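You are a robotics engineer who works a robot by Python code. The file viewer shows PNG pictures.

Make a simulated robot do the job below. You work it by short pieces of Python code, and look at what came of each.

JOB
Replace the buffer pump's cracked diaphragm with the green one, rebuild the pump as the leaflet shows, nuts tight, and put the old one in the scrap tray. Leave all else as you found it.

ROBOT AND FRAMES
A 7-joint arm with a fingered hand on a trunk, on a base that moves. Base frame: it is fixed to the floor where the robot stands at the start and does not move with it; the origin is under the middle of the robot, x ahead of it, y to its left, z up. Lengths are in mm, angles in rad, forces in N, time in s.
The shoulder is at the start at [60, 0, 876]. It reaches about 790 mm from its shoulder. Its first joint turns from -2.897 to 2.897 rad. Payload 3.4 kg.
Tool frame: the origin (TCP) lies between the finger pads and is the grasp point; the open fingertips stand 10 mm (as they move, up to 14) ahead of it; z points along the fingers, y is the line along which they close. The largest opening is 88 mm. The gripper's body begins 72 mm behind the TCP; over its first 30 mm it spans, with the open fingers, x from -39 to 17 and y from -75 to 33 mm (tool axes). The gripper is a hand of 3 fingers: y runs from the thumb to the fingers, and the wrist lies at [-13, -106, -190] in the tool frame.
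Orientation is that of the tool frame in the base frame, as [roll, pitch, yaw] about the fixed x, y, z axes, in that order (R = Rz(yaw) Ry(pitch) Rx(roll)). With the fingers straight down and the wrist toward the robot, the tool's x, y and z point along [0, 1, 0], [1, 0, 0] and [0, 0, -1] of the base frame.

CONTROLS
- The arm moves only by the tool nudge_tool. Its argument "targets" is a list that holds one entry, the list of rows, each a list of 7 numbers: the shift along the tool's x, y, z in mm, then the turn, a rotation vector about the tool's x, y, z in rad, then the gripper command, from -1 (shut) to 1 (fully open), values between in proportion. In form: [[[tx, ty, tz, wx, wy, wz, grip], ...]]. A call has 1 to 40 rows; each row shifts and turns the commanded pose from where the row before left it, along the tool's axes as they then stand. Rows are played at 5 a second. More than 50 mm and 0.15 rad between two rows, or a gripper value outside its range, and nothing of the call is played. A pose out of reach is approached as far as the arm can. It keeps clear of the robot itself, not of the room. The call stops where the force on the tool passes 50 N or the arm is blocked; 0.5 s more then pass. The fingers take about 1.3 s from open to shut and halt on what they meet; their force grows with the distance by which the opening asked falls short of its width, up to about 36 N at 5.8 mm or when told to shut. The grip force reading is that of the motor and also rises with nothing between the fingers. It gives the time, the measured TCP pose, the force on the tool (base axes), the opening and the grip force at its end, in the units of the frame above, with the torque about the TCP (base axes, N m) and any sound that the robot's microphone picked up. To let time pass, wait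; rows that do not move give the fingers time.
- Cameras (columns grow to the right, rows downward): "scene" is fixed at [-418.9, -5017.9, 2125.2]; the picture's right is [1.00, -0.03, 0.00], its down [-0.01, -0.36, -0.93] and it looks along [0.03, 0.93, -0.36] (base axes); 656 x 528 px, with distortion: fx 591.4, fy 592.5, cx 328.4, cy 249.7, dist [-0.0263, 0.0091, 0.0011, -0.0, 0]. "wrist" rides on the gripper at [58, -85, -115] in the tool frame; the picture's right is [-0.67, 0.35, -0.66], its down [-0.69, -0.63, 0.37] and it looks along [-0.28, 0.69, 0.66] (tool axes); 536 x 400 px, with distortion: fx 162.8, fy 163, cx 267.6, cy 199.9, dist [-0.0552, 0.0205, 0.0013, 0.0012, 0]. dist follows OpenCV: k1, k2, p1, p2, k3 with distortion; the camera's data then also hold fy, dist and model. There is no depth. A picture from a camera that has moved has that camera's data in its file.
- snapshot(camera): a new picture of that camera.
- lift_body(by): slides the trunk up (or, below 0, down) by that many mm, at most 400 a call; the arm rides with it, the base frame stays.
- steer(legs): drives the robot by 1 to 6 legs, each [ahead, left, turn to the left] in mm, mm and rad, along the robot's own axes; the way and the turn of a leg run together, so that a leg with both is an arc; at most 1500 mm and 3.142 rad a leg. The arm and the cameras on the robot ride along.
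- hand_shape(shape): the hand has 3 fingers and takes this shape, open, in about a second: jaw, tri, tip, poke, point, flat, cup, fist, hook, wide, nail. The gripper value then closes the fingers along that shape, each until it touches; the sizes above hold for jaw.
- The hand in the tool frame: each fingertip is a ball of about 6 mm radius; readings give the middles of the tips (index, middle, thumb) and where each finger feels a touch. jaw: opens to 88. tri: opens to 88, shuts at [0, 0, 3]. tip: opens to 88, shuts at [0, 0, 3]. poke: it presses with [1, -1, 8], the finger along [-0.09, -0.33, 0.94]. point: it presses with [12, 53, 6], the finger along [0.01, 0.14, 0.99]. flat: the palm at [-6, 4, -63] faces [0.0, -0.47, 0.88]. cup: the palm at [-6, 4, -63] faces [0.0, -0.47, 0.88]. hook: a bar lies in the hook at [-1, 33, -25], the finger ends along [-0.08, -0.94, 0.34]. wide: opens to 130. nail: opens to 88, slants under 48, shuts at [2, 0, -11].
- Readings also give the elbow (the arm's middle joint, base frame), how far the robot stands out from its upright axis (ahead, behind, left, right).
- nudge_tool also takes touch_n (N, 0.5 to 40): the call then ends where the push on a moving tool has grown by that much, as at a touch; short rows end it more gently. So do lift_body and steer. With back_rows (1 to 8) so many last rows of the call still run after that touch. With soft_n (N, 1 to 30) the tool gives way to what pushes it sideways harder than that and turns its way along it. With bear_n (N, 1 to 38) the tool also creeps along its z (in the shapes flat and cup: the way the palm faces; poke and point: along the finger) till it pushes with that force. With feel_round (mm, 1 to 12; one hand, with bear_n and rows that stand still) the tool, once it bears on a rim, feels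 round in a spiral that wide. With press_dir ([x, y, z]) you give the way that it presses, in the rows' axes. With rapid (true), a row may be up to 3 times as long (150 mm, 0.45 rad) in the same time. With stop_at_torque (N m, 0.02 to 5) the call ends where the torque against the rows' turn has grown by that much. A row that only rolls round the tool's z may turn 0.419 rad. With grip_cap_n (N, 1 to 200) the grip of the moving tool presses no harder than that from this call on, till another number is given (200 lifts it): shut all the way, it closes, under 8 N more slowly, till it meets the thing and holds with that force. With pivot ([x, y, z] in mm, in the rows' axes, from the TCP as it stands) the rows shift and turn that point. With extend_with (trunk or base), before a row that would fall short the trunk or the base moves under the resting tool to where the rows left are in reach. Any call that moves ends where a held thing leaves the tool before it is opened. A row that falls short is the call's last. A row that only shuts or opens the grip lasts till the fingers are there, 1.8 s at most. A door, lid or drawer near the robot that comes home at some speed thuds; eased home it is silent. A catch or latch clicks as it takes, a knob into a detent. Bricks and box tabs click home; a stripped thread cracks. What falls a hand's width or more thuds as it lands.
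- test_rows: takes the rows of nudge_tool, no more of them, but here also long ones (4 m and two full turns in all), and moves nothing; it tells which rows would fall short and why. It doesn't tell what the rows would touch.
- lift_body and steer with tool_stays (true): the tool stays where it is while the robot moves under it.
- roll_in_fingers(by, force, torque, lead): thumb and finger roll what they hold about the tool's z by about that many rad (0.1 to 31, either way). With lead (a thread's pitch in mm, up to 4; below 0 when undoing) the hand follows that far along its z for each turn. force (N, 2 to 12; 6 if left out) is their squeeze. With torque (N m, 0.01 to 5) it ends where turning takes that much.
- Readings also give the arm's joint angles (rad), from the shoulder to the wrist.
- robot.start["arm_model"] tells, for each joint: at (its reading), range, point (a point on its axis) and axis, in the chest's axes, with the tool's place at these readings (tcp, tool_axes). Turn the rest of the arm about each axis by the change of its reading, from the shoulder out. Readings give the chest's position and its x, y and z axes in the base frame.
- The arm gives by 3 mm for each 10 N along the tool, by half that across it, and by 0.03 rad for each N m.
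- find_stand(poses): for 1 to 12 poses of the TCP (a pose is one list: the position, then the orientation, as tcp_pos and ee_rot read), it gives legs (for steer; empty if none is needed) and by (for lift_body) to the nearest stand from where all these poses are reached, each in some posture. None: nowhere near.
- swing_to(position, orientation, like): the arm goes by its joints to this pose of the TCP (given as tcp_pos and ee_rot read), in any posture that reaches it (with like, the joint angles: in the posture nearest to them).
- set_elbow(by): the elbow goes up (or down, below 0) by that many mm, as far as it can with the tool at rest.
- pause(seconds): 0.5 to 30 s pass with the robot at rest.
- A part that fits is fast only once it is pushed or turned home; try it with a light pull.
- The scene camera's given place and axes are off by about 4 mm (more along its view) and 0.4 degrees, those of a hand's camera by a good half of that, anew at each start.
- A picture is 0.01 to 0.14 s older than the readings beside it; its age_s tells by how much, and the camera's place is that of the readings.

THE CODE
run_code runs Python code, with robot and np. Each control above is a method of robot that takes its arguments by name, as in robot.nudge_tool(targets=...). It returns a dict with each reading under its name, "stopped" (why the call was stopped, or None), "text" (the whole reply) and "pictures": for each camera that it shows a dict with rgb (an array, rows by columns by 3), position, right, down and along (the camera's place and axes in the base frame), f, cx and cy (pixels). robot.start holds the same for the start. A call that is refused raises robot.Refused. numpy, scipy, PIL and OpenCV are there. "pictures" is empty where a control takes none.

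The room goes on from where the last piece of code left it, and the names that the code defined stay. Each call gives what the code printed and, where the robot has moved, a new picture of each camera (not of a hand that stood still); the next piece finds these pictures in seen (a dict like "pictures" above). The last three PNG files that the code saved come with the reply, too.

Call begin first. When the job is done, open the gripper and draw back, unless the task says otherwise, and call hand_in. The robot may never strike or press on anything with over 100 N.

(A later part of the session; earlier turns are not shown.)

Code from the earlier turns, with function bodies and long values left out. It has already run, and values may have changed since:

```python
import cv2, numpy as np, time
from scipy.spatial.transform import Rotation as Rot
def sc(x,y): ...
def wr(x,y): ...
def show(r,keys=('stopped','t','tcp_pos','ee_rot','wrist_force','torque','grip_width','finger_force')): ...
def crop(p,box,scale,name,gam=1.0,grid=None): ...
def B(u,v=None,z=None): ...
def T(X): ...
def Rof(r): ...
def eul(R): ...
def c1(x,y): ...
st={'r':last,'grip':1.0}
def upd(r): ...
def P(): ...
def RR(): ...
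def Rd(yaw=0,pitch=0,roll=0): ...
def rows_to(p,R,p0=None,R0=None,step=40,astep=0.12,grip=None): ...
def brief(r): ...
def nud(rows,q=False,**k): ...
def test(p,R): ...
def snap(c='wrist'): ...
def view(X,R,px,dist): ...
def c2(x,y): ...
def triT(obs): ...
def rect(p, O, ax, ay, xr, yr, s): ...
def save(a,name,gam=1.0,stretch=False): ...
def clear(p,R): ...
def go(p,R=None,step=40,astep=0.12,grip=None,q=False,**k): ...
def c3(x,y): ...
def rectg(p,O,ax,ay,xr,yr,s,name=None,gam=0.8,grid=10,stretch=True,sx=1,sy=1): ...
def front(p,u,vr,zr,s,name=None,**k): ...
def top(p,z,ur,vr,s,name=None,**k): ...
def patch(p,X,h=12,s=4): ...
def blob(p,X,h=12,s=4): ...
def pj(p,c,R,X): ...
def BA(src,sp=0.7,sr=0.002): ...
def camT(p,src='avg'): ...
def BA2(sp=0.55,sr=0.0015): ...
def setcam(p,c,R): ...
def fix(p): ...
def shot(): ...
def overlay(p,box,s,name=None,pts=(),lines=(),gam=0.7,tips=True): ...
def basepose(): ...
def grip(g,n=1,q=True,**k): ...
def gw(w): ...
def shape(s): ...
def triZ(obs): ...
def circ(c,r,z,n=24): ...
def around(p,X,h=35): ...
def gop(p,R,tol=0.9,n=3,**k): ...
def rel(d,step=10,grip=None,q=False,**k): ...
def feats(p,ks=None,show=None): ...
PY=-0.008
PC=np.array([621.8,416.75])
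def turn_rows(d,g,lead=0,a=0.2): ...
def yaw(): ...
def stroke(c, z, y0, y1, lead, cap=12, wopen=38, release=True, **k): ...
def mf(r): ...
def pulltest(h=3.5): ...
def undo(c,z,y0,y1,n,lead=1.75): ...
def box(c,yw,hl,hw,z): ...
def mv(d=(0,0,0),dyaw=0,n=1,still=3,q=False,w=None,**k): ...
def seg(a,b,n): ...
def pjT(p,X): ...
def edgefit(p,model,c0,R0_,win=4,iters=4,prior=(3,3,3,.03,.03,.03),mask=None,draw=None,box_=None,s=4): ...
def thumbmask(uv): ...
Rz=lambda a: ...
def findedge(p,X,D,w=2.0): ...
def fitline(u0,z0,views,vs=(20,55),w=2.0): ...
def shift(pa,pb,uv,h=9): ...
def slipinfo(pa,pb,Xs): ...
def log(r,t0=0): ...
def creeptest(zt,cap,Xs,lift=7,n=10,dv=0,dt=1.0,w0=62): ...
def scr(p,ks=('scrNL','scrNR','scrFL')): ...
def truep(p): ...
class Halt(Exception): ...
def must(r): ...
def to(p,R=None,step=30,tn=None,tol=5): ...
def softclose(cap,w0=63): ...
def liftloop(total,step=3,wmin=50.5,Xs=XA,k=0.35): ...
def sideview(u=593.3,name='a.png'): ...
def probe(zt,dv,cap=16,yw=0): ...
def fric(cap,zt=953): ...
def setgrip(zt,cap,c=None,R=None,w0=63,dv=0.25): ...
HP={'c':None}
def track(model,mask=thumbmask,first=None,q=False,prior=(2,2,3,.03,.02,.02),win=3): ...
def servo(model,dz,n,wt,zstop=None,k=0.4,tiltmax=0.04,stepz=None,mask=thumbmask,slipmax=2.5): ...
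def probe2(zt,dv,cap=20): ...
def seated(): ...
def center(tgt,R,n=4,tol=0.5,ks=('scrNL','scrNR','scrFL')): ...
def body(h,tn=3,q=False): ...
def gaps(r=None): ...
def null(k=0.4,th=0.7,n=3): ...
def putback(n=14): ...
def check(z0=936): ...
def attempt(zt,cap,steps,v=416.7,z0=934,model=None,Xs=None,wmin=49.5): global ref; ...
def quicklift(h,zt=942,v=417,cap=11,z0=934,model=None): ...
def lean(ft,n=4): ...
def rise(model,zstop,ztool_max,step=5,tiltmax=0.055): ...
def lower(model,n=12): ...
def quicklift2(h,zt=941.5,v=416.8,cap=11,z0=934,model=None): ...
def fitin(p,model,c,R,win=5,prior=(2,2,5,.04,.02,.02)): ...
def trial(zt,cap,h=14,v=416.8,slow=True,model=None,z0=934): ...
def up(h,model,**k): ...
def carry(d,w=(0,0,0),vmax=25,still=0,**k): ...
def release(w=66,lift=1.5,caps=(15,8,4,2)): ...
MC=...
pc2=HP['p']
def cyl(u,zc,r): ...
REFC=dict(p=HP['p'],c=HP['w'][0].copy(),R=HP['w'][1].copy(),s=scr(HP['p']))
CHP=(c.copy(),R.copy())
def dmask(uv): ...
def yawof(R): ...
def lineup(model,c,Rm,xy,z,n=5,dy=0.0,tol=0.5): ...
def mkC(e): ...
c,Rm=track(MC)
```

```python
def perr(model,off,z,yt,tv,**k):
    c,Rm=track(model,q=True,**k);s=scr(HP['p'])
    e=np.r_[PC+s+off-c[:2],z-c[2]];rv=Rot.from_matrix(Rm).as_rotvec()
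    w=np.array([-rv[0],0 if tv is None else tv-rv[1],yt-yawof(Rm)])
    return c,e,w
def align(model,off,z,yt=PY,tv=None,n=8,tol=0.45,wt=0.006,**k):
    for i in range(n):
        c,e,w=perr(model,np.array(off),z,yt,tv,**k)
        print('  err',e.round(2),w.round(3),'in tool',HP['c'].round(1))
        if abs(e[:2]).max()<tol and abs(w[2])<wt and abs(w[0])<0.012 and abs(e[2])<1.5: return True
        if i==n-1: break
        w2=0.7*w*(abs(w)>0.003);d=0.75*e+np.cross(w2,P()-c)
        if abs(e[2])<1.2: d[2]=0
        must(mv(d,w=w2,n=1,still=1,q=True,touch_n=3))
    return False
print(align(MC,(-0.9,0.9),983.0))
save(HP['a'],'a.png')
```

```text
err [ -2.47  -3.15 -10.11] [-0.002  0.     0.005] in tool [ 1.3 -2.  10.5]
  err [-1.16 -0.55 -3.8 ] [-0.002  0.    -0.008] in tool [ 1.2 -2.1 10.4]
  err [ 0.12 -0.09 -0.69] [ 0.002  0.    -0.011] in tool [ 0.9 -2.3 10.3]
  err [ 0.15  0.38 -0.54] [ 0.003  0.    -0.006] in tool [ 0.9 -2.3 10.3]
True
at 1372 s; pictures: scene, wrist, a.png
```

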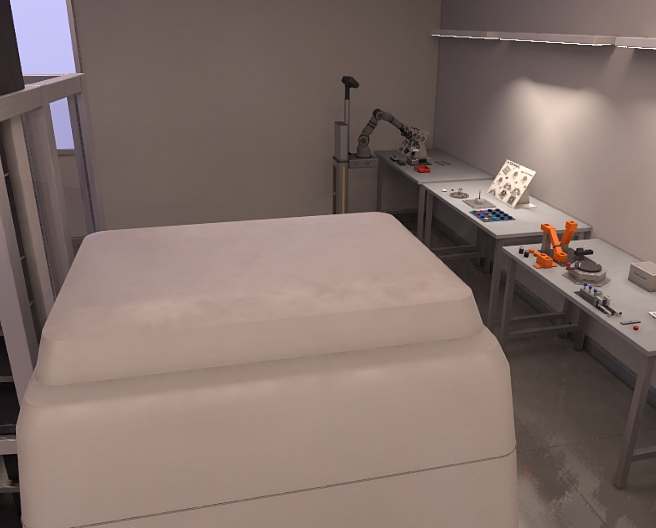

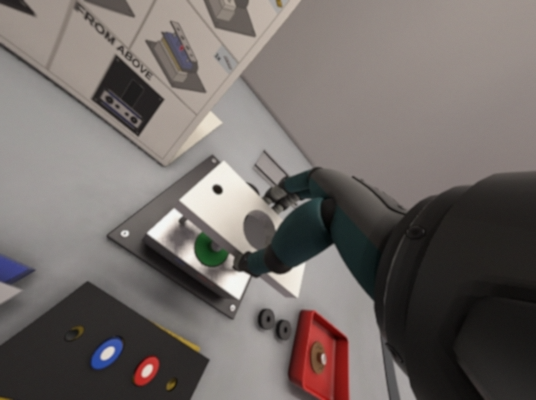

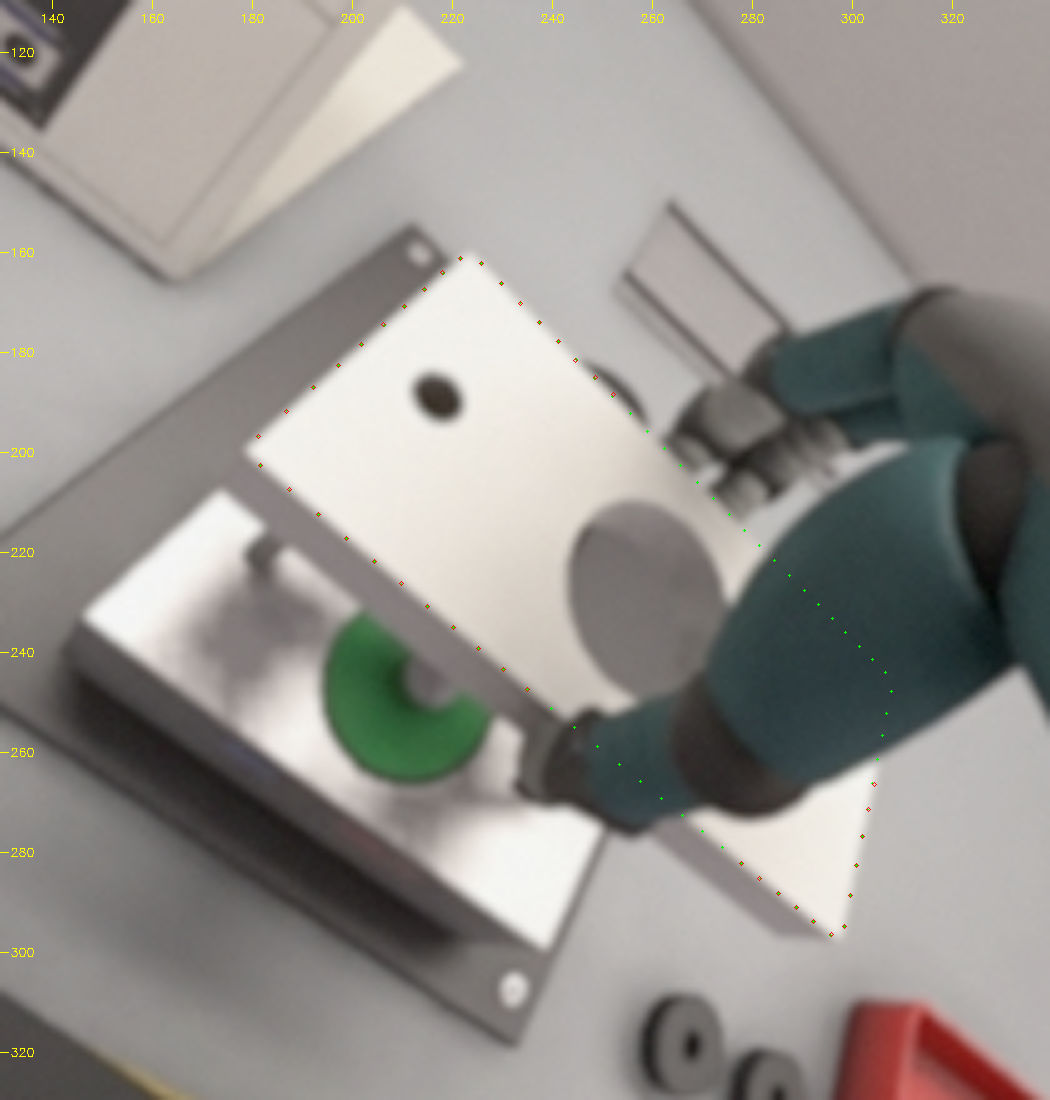

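```python
up(-11,MC,touch_n=2.0)
save(HP['a'],'a.png')
```

```text
P [623.  415.3 983.2] F [ 0.2  0.2 -1. ] M [0.01 0.02 0.02] w 51.0 17.7 gap [2.7 4.2 2.6] dz [ 0.1  0.6 -0.7]  {}
   plate [ -1.1   0.1 972.4] [-0.002  0.015 -0.01 ] | in tool [ 1.1 -2.4 10.2] [ 0.006  0.016 -0.004] rms 0.08
at 1374 s; pictures: scene, wrist, a.png
```

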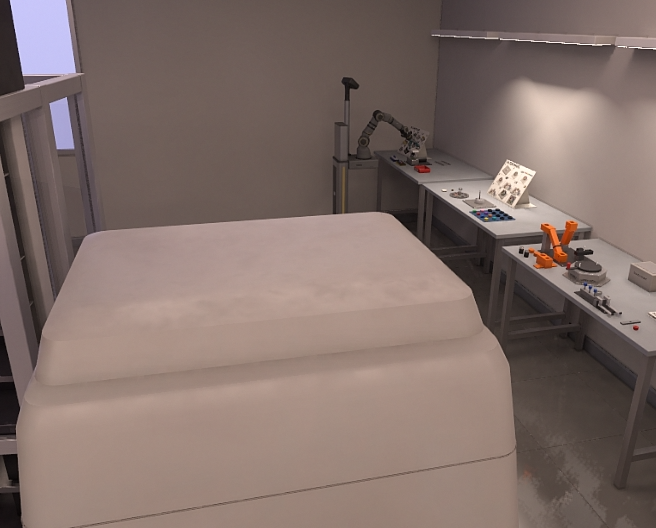

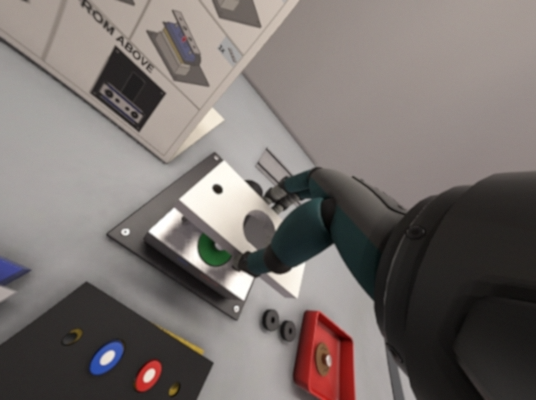

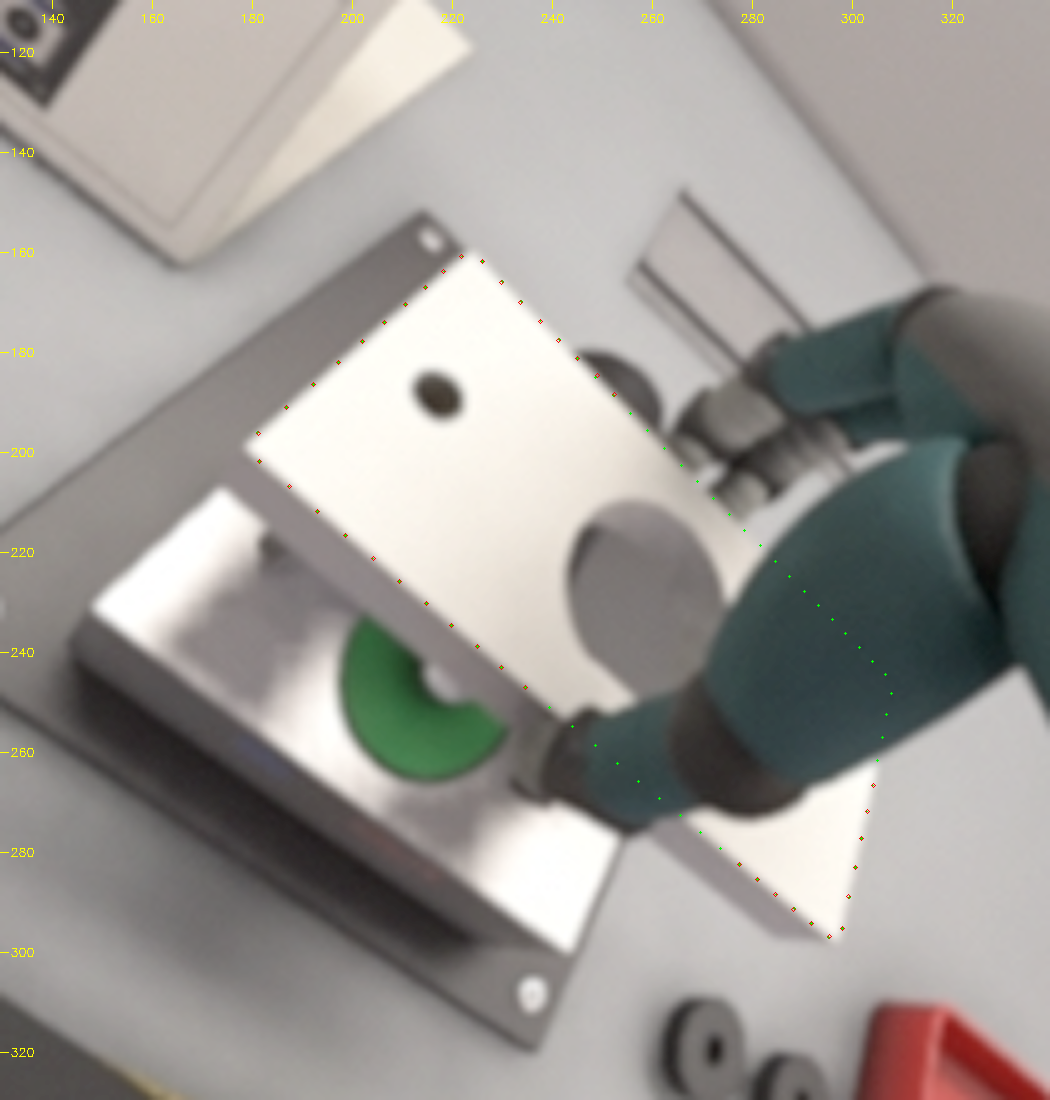

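```python
up(-62,MC)
up(-12,MC,touch_n=3)
r=upd(robot.pause(seconds=0.5));print(mf(r),P())
save(HP['a'],'a.png')
```

```text
P [623.2 416.9 921.9] F [-1.3  0.1 -1.4] M [-0.02  0.02  0.03] w 51.0 17.7 gap [3.8 5.4 2.5] dz [-0.5  0.4 -0.1]  {}
   plate [ -0.7   1.5 911.4] [-0.013  0.002 -0.02 ] | in tool [ 1.6 -2.  10.2] [-0.005  0.002 -0.013] rms 0.06
STOP P [622.5 416.7 915. ] F [-0.4 -0.3 -0.4] M [ 0.01 -0.    0.01] w 51.6 18.0 gap [2.1 4.9 3.2] dz [-0.8  0.2 -0.1] the force on the tool changed by as much as was asked; the commanded pose is now the measured one {}
   plate [ -0.4   2.7 905.8] [-0.007 -0.002 -0.032] | in tool [ 2.3 -2.  10. ] [ 0.    -0.001 -0.028] rms 0.05
[-0.836  0.393 -0.48 ] [622.908 416.499 915.   ]
at 1377 s; pictures: scene, wrist, a.png
```

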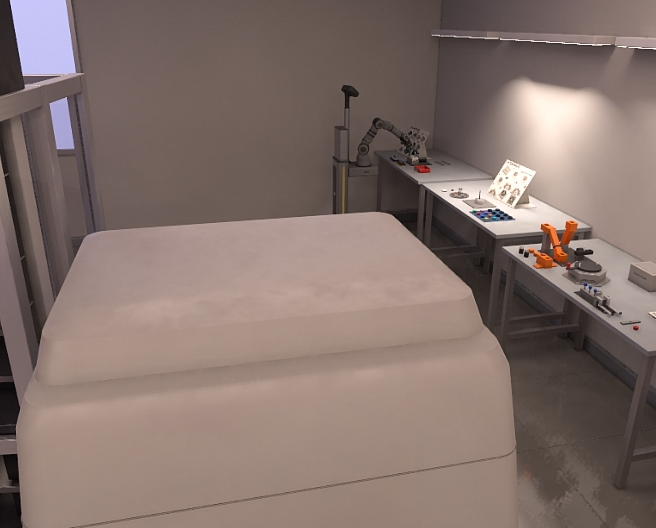

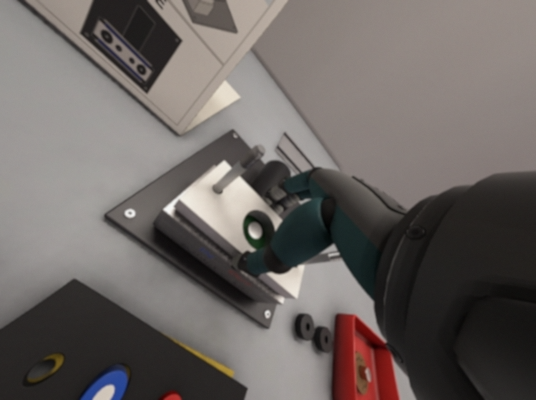

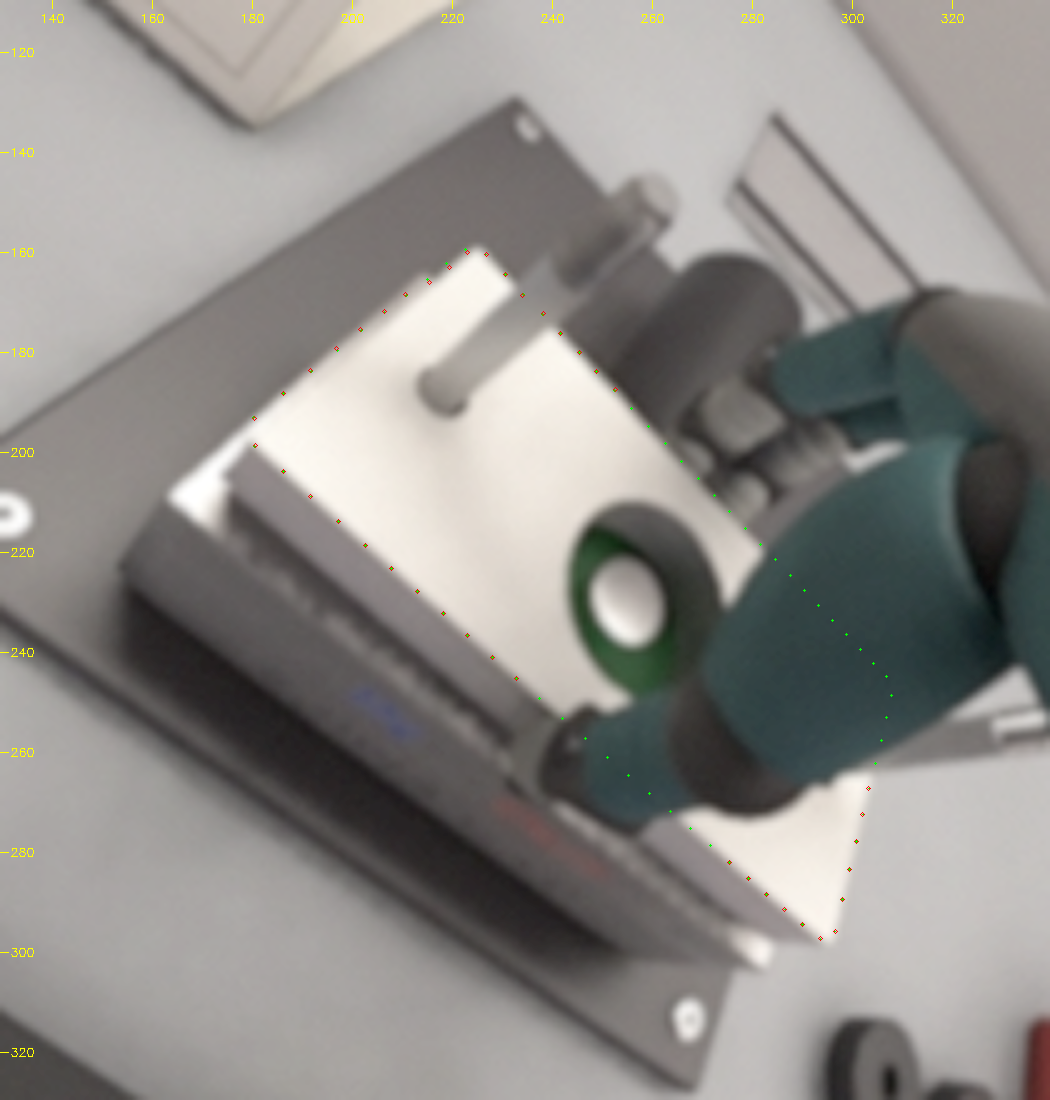

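```python
release(w=68,lift=3)
c,Rm=track(MC,first=(np.array([*PC,901.8]),Rz(PY)));print(scr(HP['p']))
up(6,None)
c,Rm=track(MC,first=(np.array([*PC,901.8]),Rz(PY)));print(scr(HP['p']))
save(HP['a'],'a.png')
up(82,None)
```

```text
54.8 [-0.2  0.5  0.1]
open 68.1 [ 0.2 -0.4 -0.2] [622.8 414.9 915.7] {}
   plate [ -1.9   1.6 902.6] [-0.024  0.007 -0.025] | in tool [ 3.1 -3.5 13.7] [-0.016  0.007 -0.018] rms 0.06
[-0.188 -0.831]
P [624.3 414.6 921.8] F [0.2 0.1 0.6] M [ 0.01 -0.   -0.01] w 68.1 0.0 gap [nan nan nan] dz [nan nan nan]  {}
   plate [ -2.5   1.6 903.2] [-0.012  0.019 -0.018] | in tool [ 3.5 -3.6 18.8] [-0.004  0.019 -0.011] rms 0.07
[-0.206 -1.139]
P [ 623.   415.4 1003.2] F [ 0.2 -0.1 -0.2] M [-0.04  0.01  0.  ] w 68.1 0.1 gap [nan nan nan] dz [nan nan nan]  {}
at 1384 s; pictures: scene, wrist, a.png
```

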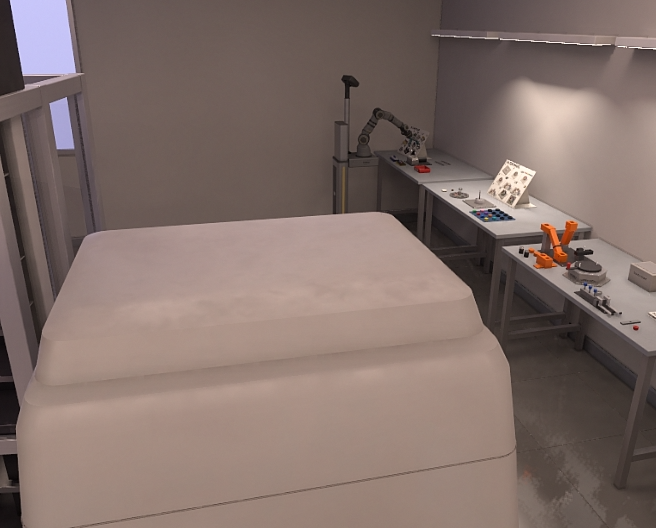

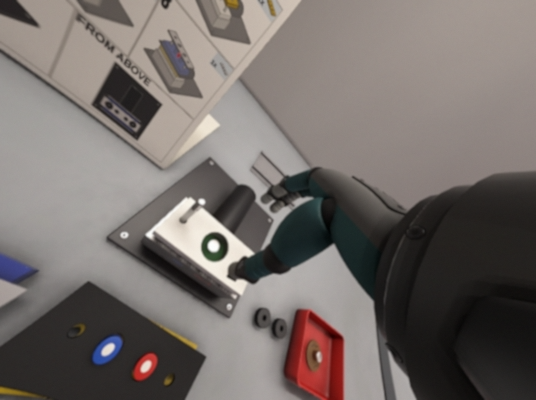

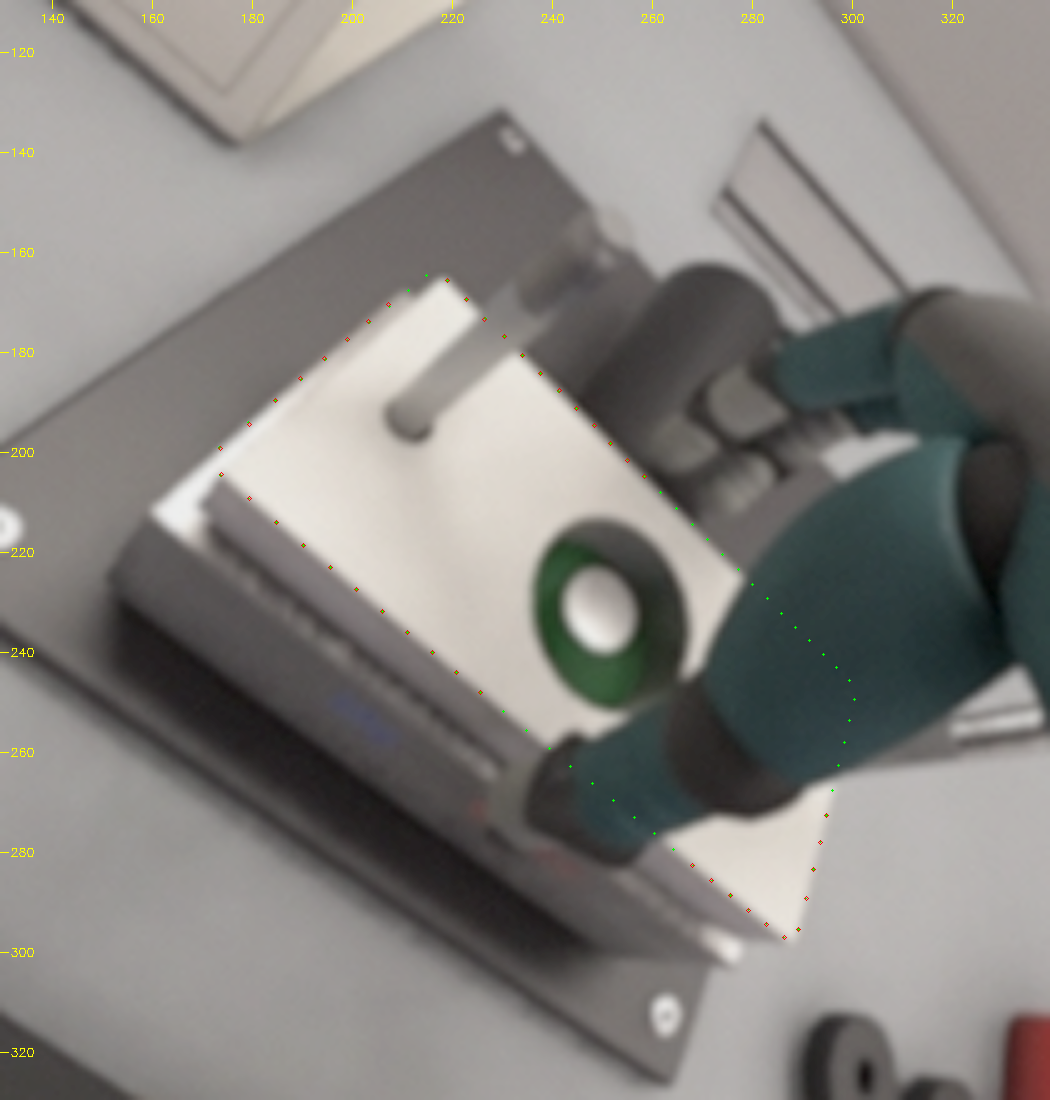

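```python
to([560,400,1000],Rd(-0.3));to([530,385,975],Rd(-0.3,0.3)); to([524,385,946],Rd(-0.3,0.45),tol=12); ps2=shot()
front(ps2,592.8,(335,500),(850,990),6,'a.png',grid=5)
to([530,385,975],Rd(-0.3,0.3));to([530,390,975],Rd(-0.3))
py1=shot();top(py1,868,(455,555),(320,515),5,'b.png')
save(overlay(py1,(60,190,280,370),5,tips=False),'c.png')
```

```text
at [561.9 398.7 999.9] yaw -0.298 w 68.1 0.0 F [-0.4 -0.   0.2]
at [528.5 385.1 974.2] yaw -0.301 w 68.1 0.0 F [-0.   0.3 -0.7]
at [523.3 386.3 948.1] yaw -0.299 w 68.1 0.0 F [-0.8 -0.5  0.3]
at [527.8 385.6 975.6] yaw -0.298 w 68.1 0.0 F [-0.7 -0.  -0.2]
at [531.8 390.  975.1] yaw -0.301 w 68.1 0.1 F [ 1.1  0.4 -0.1]
at 1391 s; pictures: scene, wrist, a.png, b.png, c.png
```

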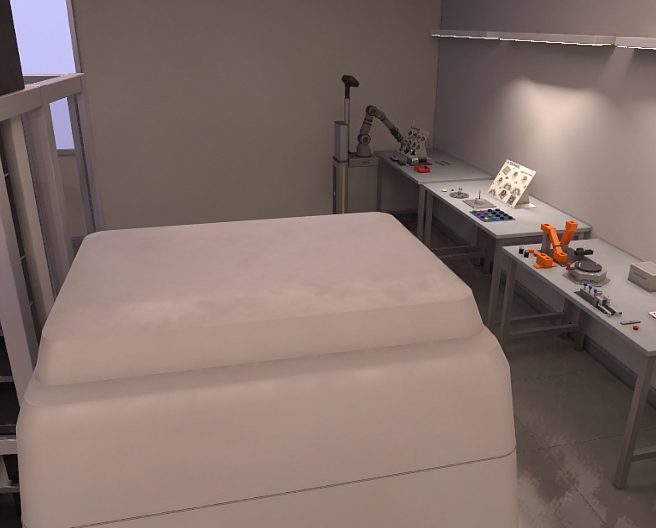

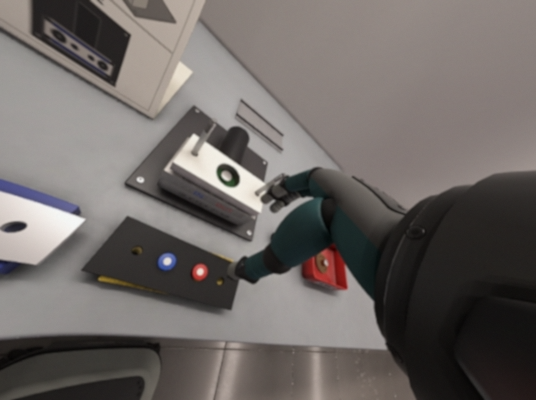

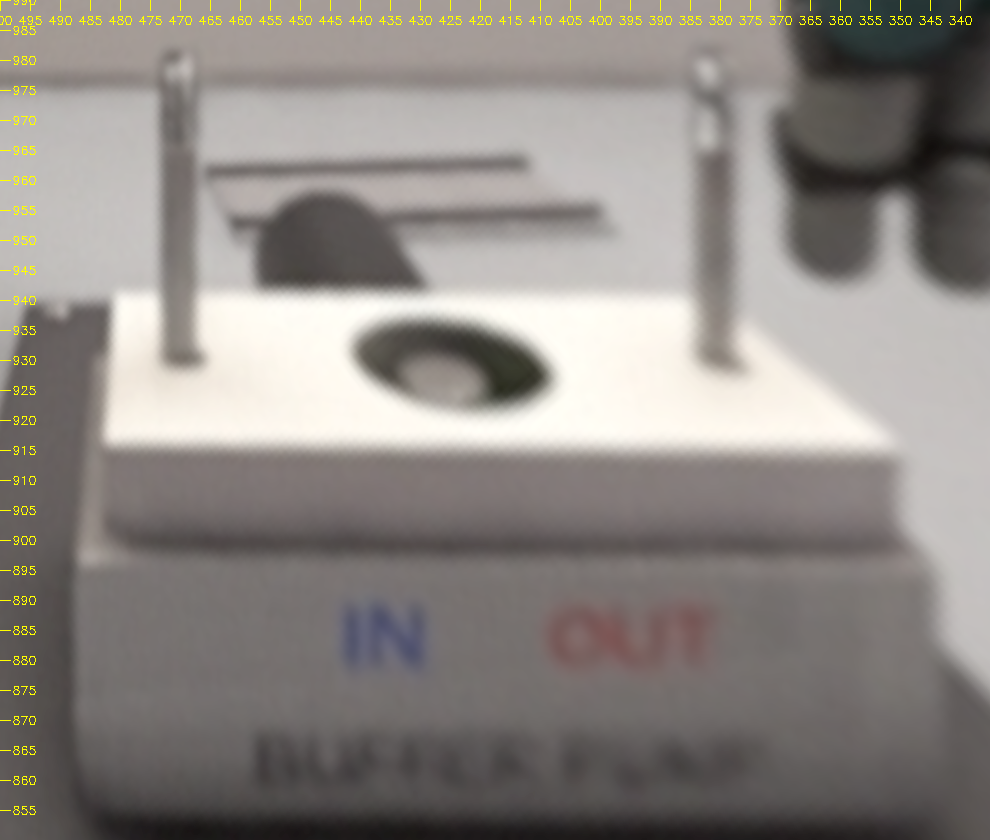

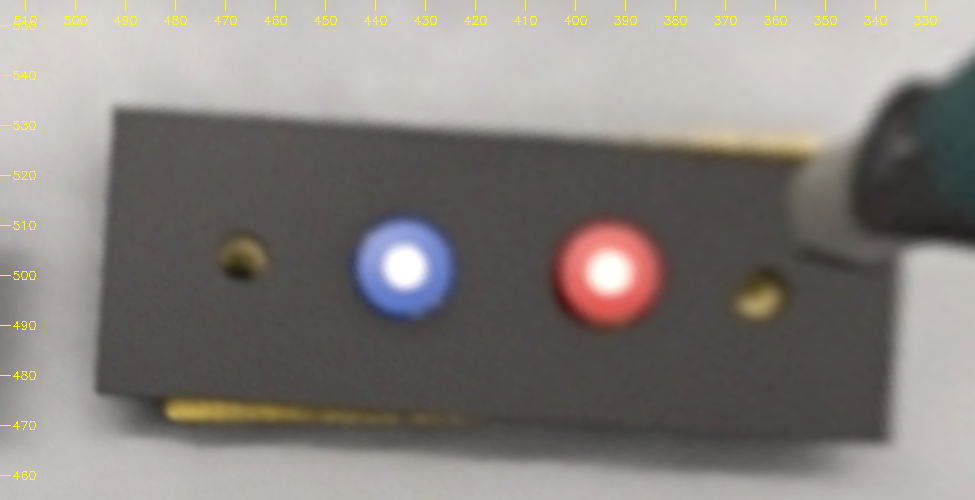

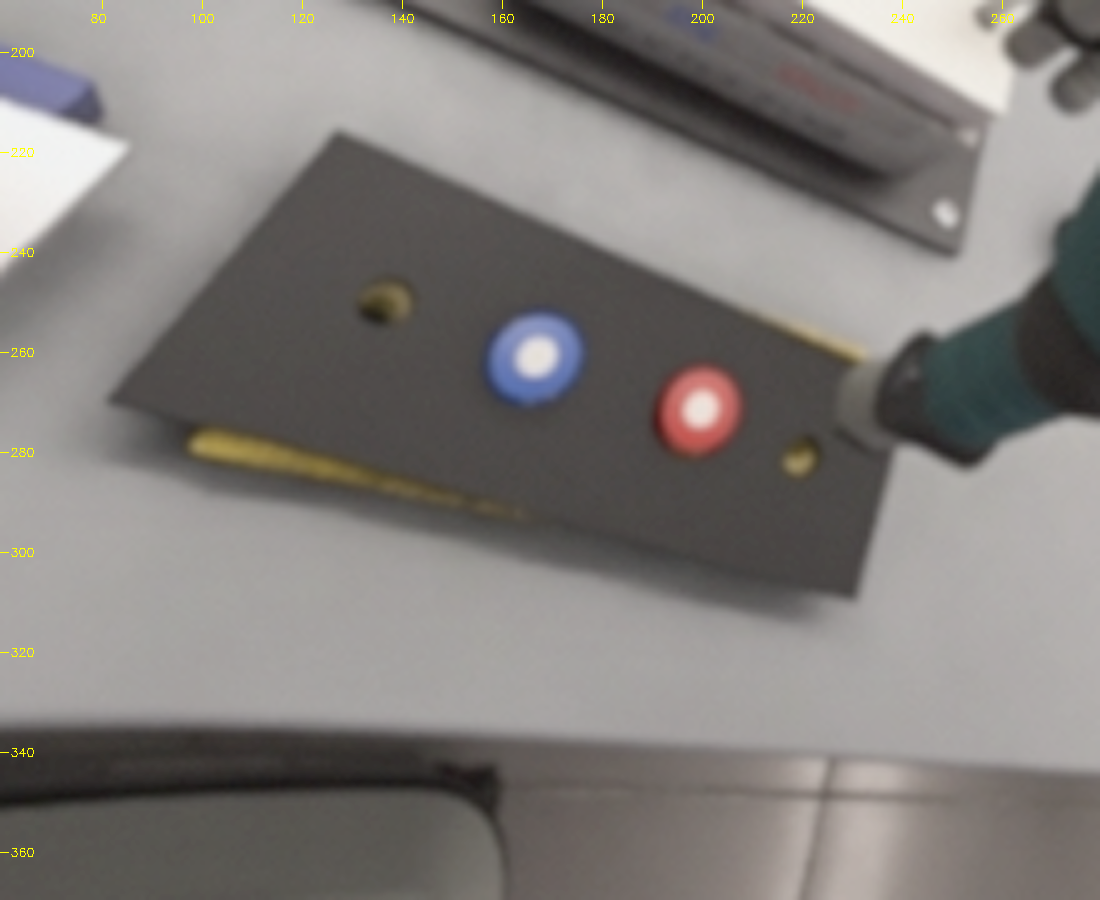

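```python
to([545,355,965],Rd(-0.3))
py2=shot();top(py2,866,(455,545),(325,505),5.5,'a.png',grid=5);print(T(py2['position']))
to([560,330,965],Rd(0.3))
py3=shot();top(py3,866,(455,545),(325,505),5.5,'b.png',grid=5);print(T(py3['position']))
```

```text
at [546.6 353.  964.9] yaw -0.303 w 68.1 0.1 F [-0.4 -0.1 -0.9]
[ 481.769  433.049 1080.545]
at [558.5 332.  965.8] yaw 0.305 w 68.1 0.1 F [ 0.7 -0.4 -0.4]
[ 461.169  360.192 1081.232]
at 1393 s; pictures: scene, wrist, a.png, b.png
```

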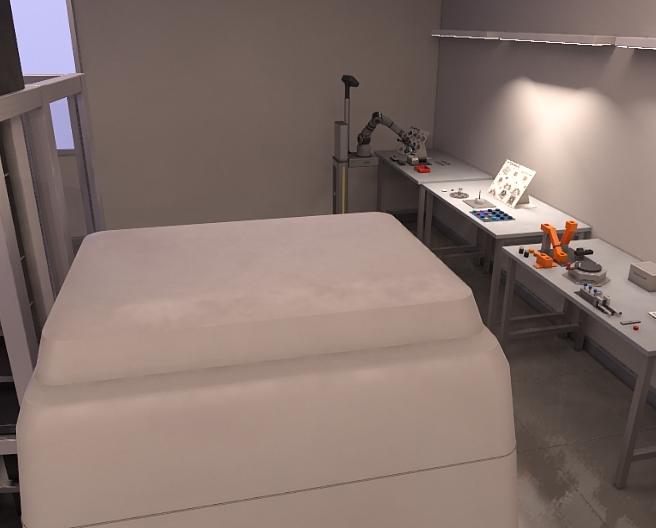

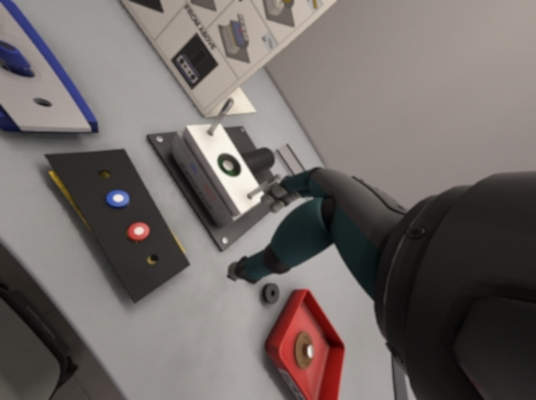

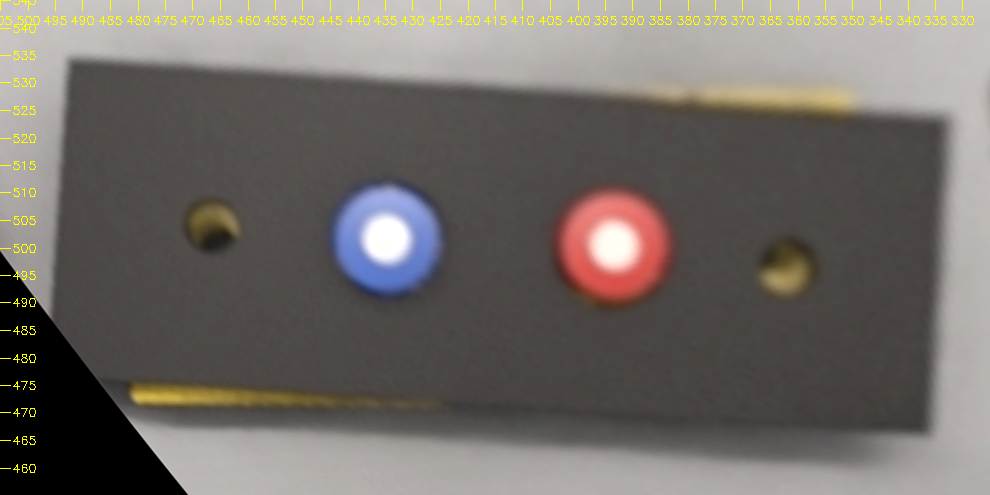

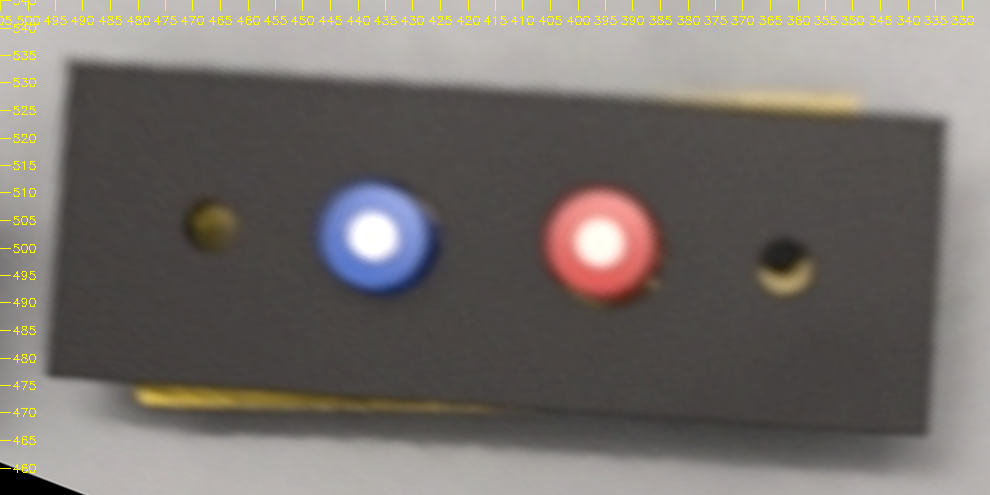

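```python
must(grip(gw(76),3))
to([500,465,960],Rd(0))
print(st['r']['trunk travel left (down, up)'])
def squarepinch(u,v,yw=0,cap=2.5,z=869.5):
    gop([u,v,P()[2]],Rd(yw))
    up(z-P()[2],None,touch_n=3)
    if st['r']['stopped']: raise Halt('touch')
    must(grip(-1,6,grip_cap_n=cap));log(st['r'])
    must(grip(gw(76),4))
    up(28,None)
up(-62,None)
squarepinch(500,465)
squarepinch(500,365)
up(68,None)
to([545,355,965],Rd(-0.3))
py2=shot();top(py2,866,(455,545),(325,505),5.5,'a.png',grid=5)
```

```text
at [501.9 463.2 960.8] yaw -0.002 w 76.0 0.1 F [ 0.9  0.5 -0.4]
[-586.0, 4.0]
P [502.1 463.3 898.7] F [ 0.7 -0.   0.2] M [ 0.03  0.01 -0.02] w 76.0 0.0 gap [nan nan nan] dz [nan nan nan]  {}
stop None t 1400.9 P [498.6 464.4 899. ] yaw -0.001 zax [-0.001 -0.005 -1.   ] F [ 0.   0.  -0.1] M [-0.02 -0.01  0.02] w 76.0 ff 0.1 {}
P [499.6 463.9 869.9] F [-0.9  1.1 -0.1] M [-0.   -0.02 -0.02] w 76.0 0.0 gap [nan nan nan] dz [nan nan nan]  {}
t 1405.5 F [ 0.2 -0.1  0.4] w 50.4 2.8 [[7.6, 31.2, 3.0], [-7.0, 30.3, 4.4], [-0.4, -31.8, 3.0]] [[7.3, 27.8, 4.0], [-6.6, 29.0, 4.6], [0.2, -30.3, 2.9]]
P [500.1 464.7 895.2] F [0.5 0.1 0.5] M [ 0.01  0.02 -0.03] w 77.1 0.2 gap [nan nan nan] dz [nan nan nan]  {}
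stop None t 1411.9 P [497.5 363.4 895.5] yaw 0.003 zax [-0.008 -0.004 -1.   ] F [-0.1  0.1 -0.6] M [-0.01  0.01 -0.03] w 77.1 ff 0.0 {}
P [498.1 365.1 869.8] F [ 0.6 -0.5  1.1] M [ 0.01 -0.   -0.03] w 77.1 0.1 gap [nan nan nan] dz [nan nan nan]  {}
t 1416.6 F [0.1 0.1 0. ] w 50.2 3.4 [[6.9, 30.9, 4.6], [-6.8, 31.2, 3.0], [-0.1, -31.6, 2.8]] [[7.2, 29.0, 4.3], [-7.1, 29.3, 4.2], [-0.7, -28.9, 2.7]]
P [497.3 364.5 896.3] F [ 0.3 -0.2 -0.4] M [-0.04 -0.   -0.03] w 77.0 0.0 gap [nan nan nan] dz [nan nan nan]  {}
P [497.6 364.5 962.4] F [-0.1 -0.4  0.1] M [-0.01 -0.03  0.02] w 77.0 0.1 gap [nan nan nan] dz [nan nan nan]  {}
at [546.7 354.7 965. ] yaw -0.304 w 77.0 0.1 F [-0.9  0.4  0.7]
at 1422 s; pictures: scene, wrist, a.png
```

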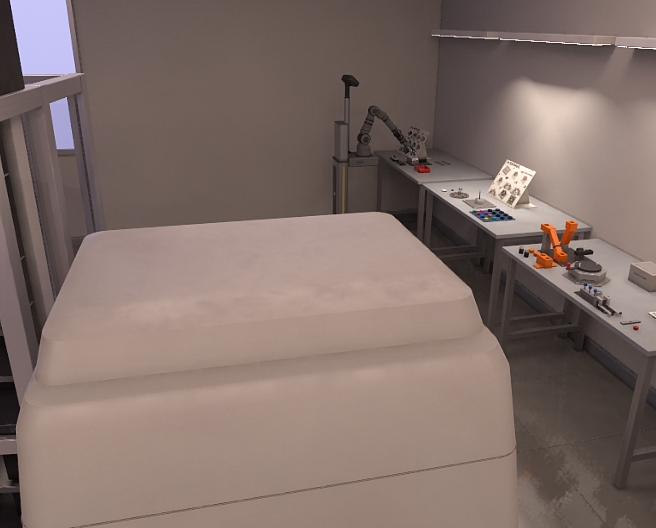

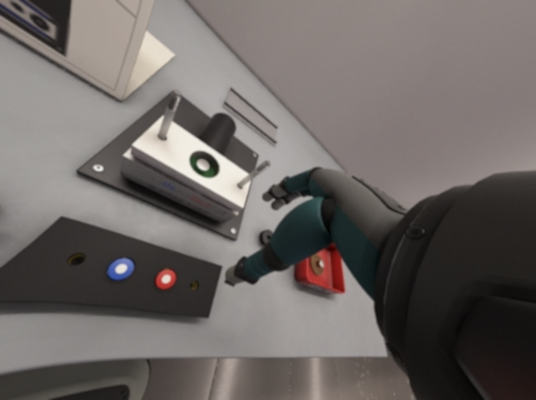

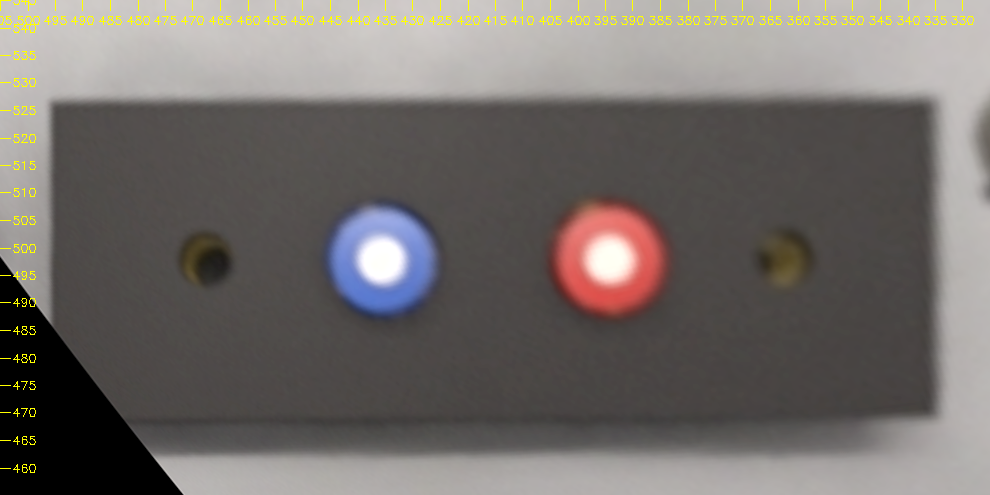

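```python
MG=seg([-28.7,76,16],[-28.7,-76,16],30)+seg([28.7,76,18],[28.7,-76,18],30)+seg([-26,-79.7,18],[26,-79.7,18],10)+seg([-26,79.7,18],[26,79.7,18],10)
MYY=seg([-29,62,0],[-29,-62,0],26)+seg([-29,-65,2],[-29,-65,12],5)+seg([-29,65,2],[-29,65,12],5)
must(grip(gw(68),3))
to([498,415,960],Rd(0.005))
up(-72,None)
c,Rm=lineup(MG,[498,415.2,850],Rz(0.005),(0,-1),886)
print(c,Rot.from_matrix(Rm).as_rotvec())
up(861.5-P()[2],None,touch_n=3)
c,Rm=track(MG,first=(c,Rm));pyb=HP['p']
save(HP['a'],'a.png')
```

```text
at [498.1 414.6 961. ] yaw 0.001 w 69.9 0.0 F [-0.1  0.   0. ]
P [497.1 415.3 887.3] F [ 0.2 -0.2 -0.8] M [-0.02  0.   -0.03] w 69.9 0.1 gap [nan nan nan] dz [nan nan nan]  {}
   plate [-124.9   -1.7  850.7] [ 0.009 -0.004  0.008] | in tool [-0.5 -0.  36.5] [ 0.007 -0.007  0.005] rms 0.07
lined [ 0.  -1.1 34.4] [ 0.009 -0.009 -0.003] [497.6 414.4 885.1]
[496.865 414.689 851.194] [ 0.009 -0.008  0.01 ]
P [498.8 415.3 862.8] F [-0.4 -0.6  0.1] M [-0.01 -0.02  0.05] w 69.9 0.0 gap [nan nan nan] dz [nan nan nan]  {}
   plate [-123.8   -1.4  851.4] [ 0.009 -0.006  0.01 ] | in tool [ 0.  -1.1 11.2] [ 0.008 -0.008 -0.002] rms 0.11
at 1431 s; pictures: scene, wrist, a.png
```

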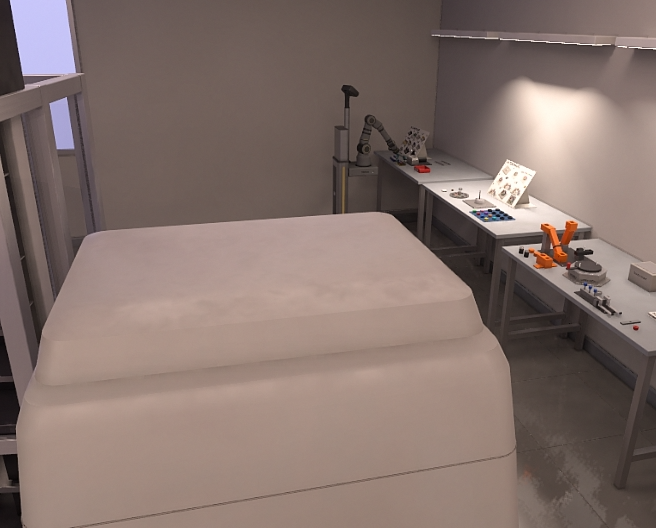

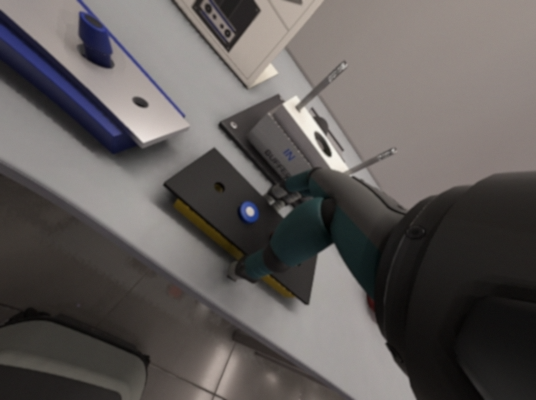

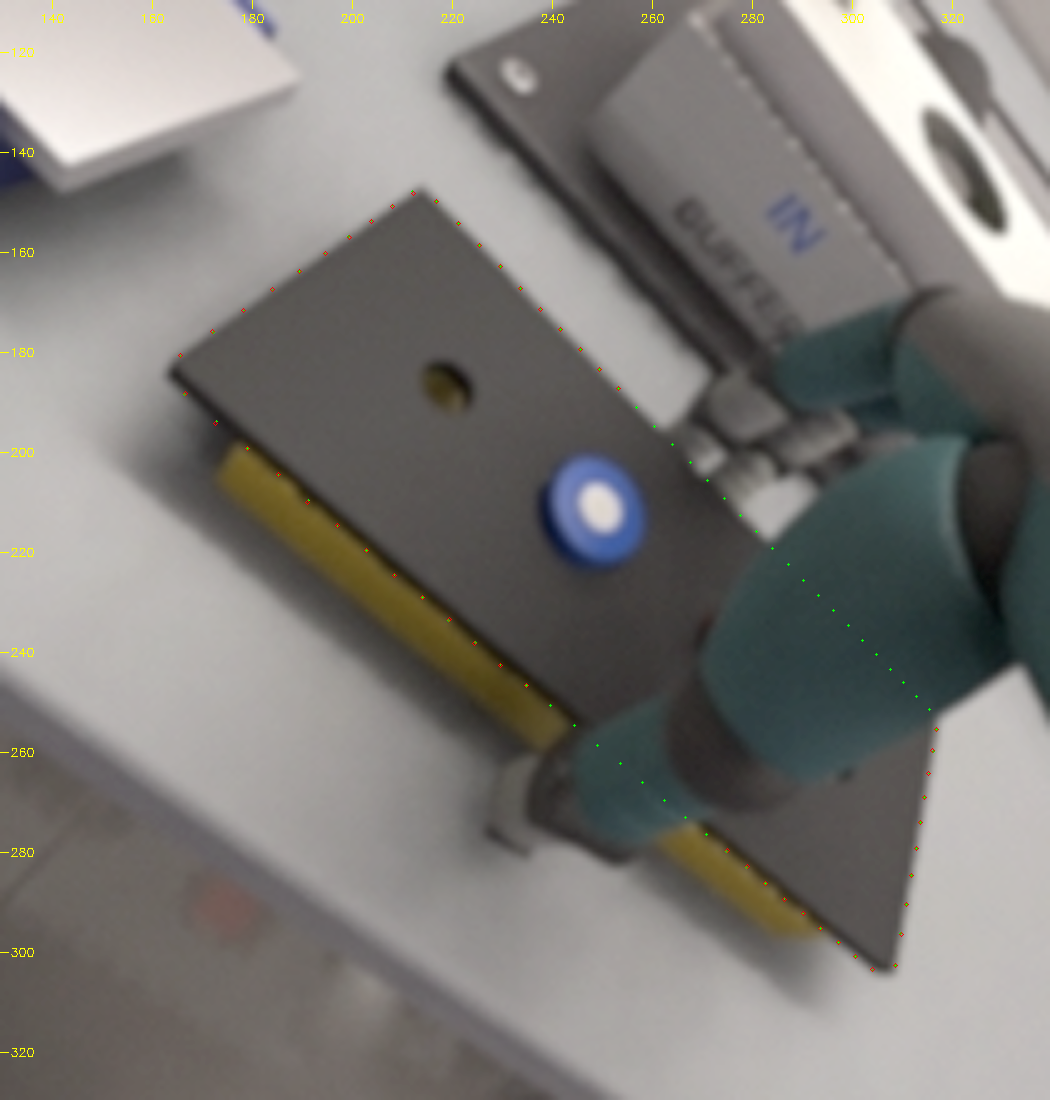

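```python
up(-1.6,None,touch_n=3)
softclose(11)
c,Rm=track(MG,first=(c,Rm))
save(HP['a'],'b.png')
up(12,MG)
save(HP['a'],'a.png');print(st['r']['trunk travel left (down, up)'])
```

```text
P [498.  414.7 860.8] F [-0.3 -0.6  0. ] M [-0.04 -0.03 -0.02] w 69.9 0.1 gap [nan nan nan] dz [nan nan nan]  {}
t 1435.6 F [ 0.3  0.  -0.3] w 51.4 10.8 [[5.8, 31.1, 3.8], [-6.7, 30.9, 3.2], [-0.2, -33.6, 3.2]] [[6.2, 27.4, 3.9], [-6.5, 27.7, 3.1], [0.0, -30.2, 2.8]]
   plate [-125.2   -0.7  851.1] [-0.005  0.018 -0.022] | in tool [ 0.7 -1.6 10.3] [-0.004  0.02  -0.035] rms 0.20
P [498.8 415.1 873.4] F [ 0.9  0.6 -1.4] M [-0.   -0.02 -0.01] w 51.3 10.7 gap [1.4 3.3 2.6] dz [ 0.5 -0.6 -0.6]  {}
   plate [-126.2   -0.8  863.8] [ 0.001 -0.001 -0.004] | in tool [ 0.7 -2.7  9.5] [ 0.001  0.003 -0.014] rms 0.12
[-506.0, 84.0]
at 1437 s; pictures: scene, wrist, b.png, a.png
```

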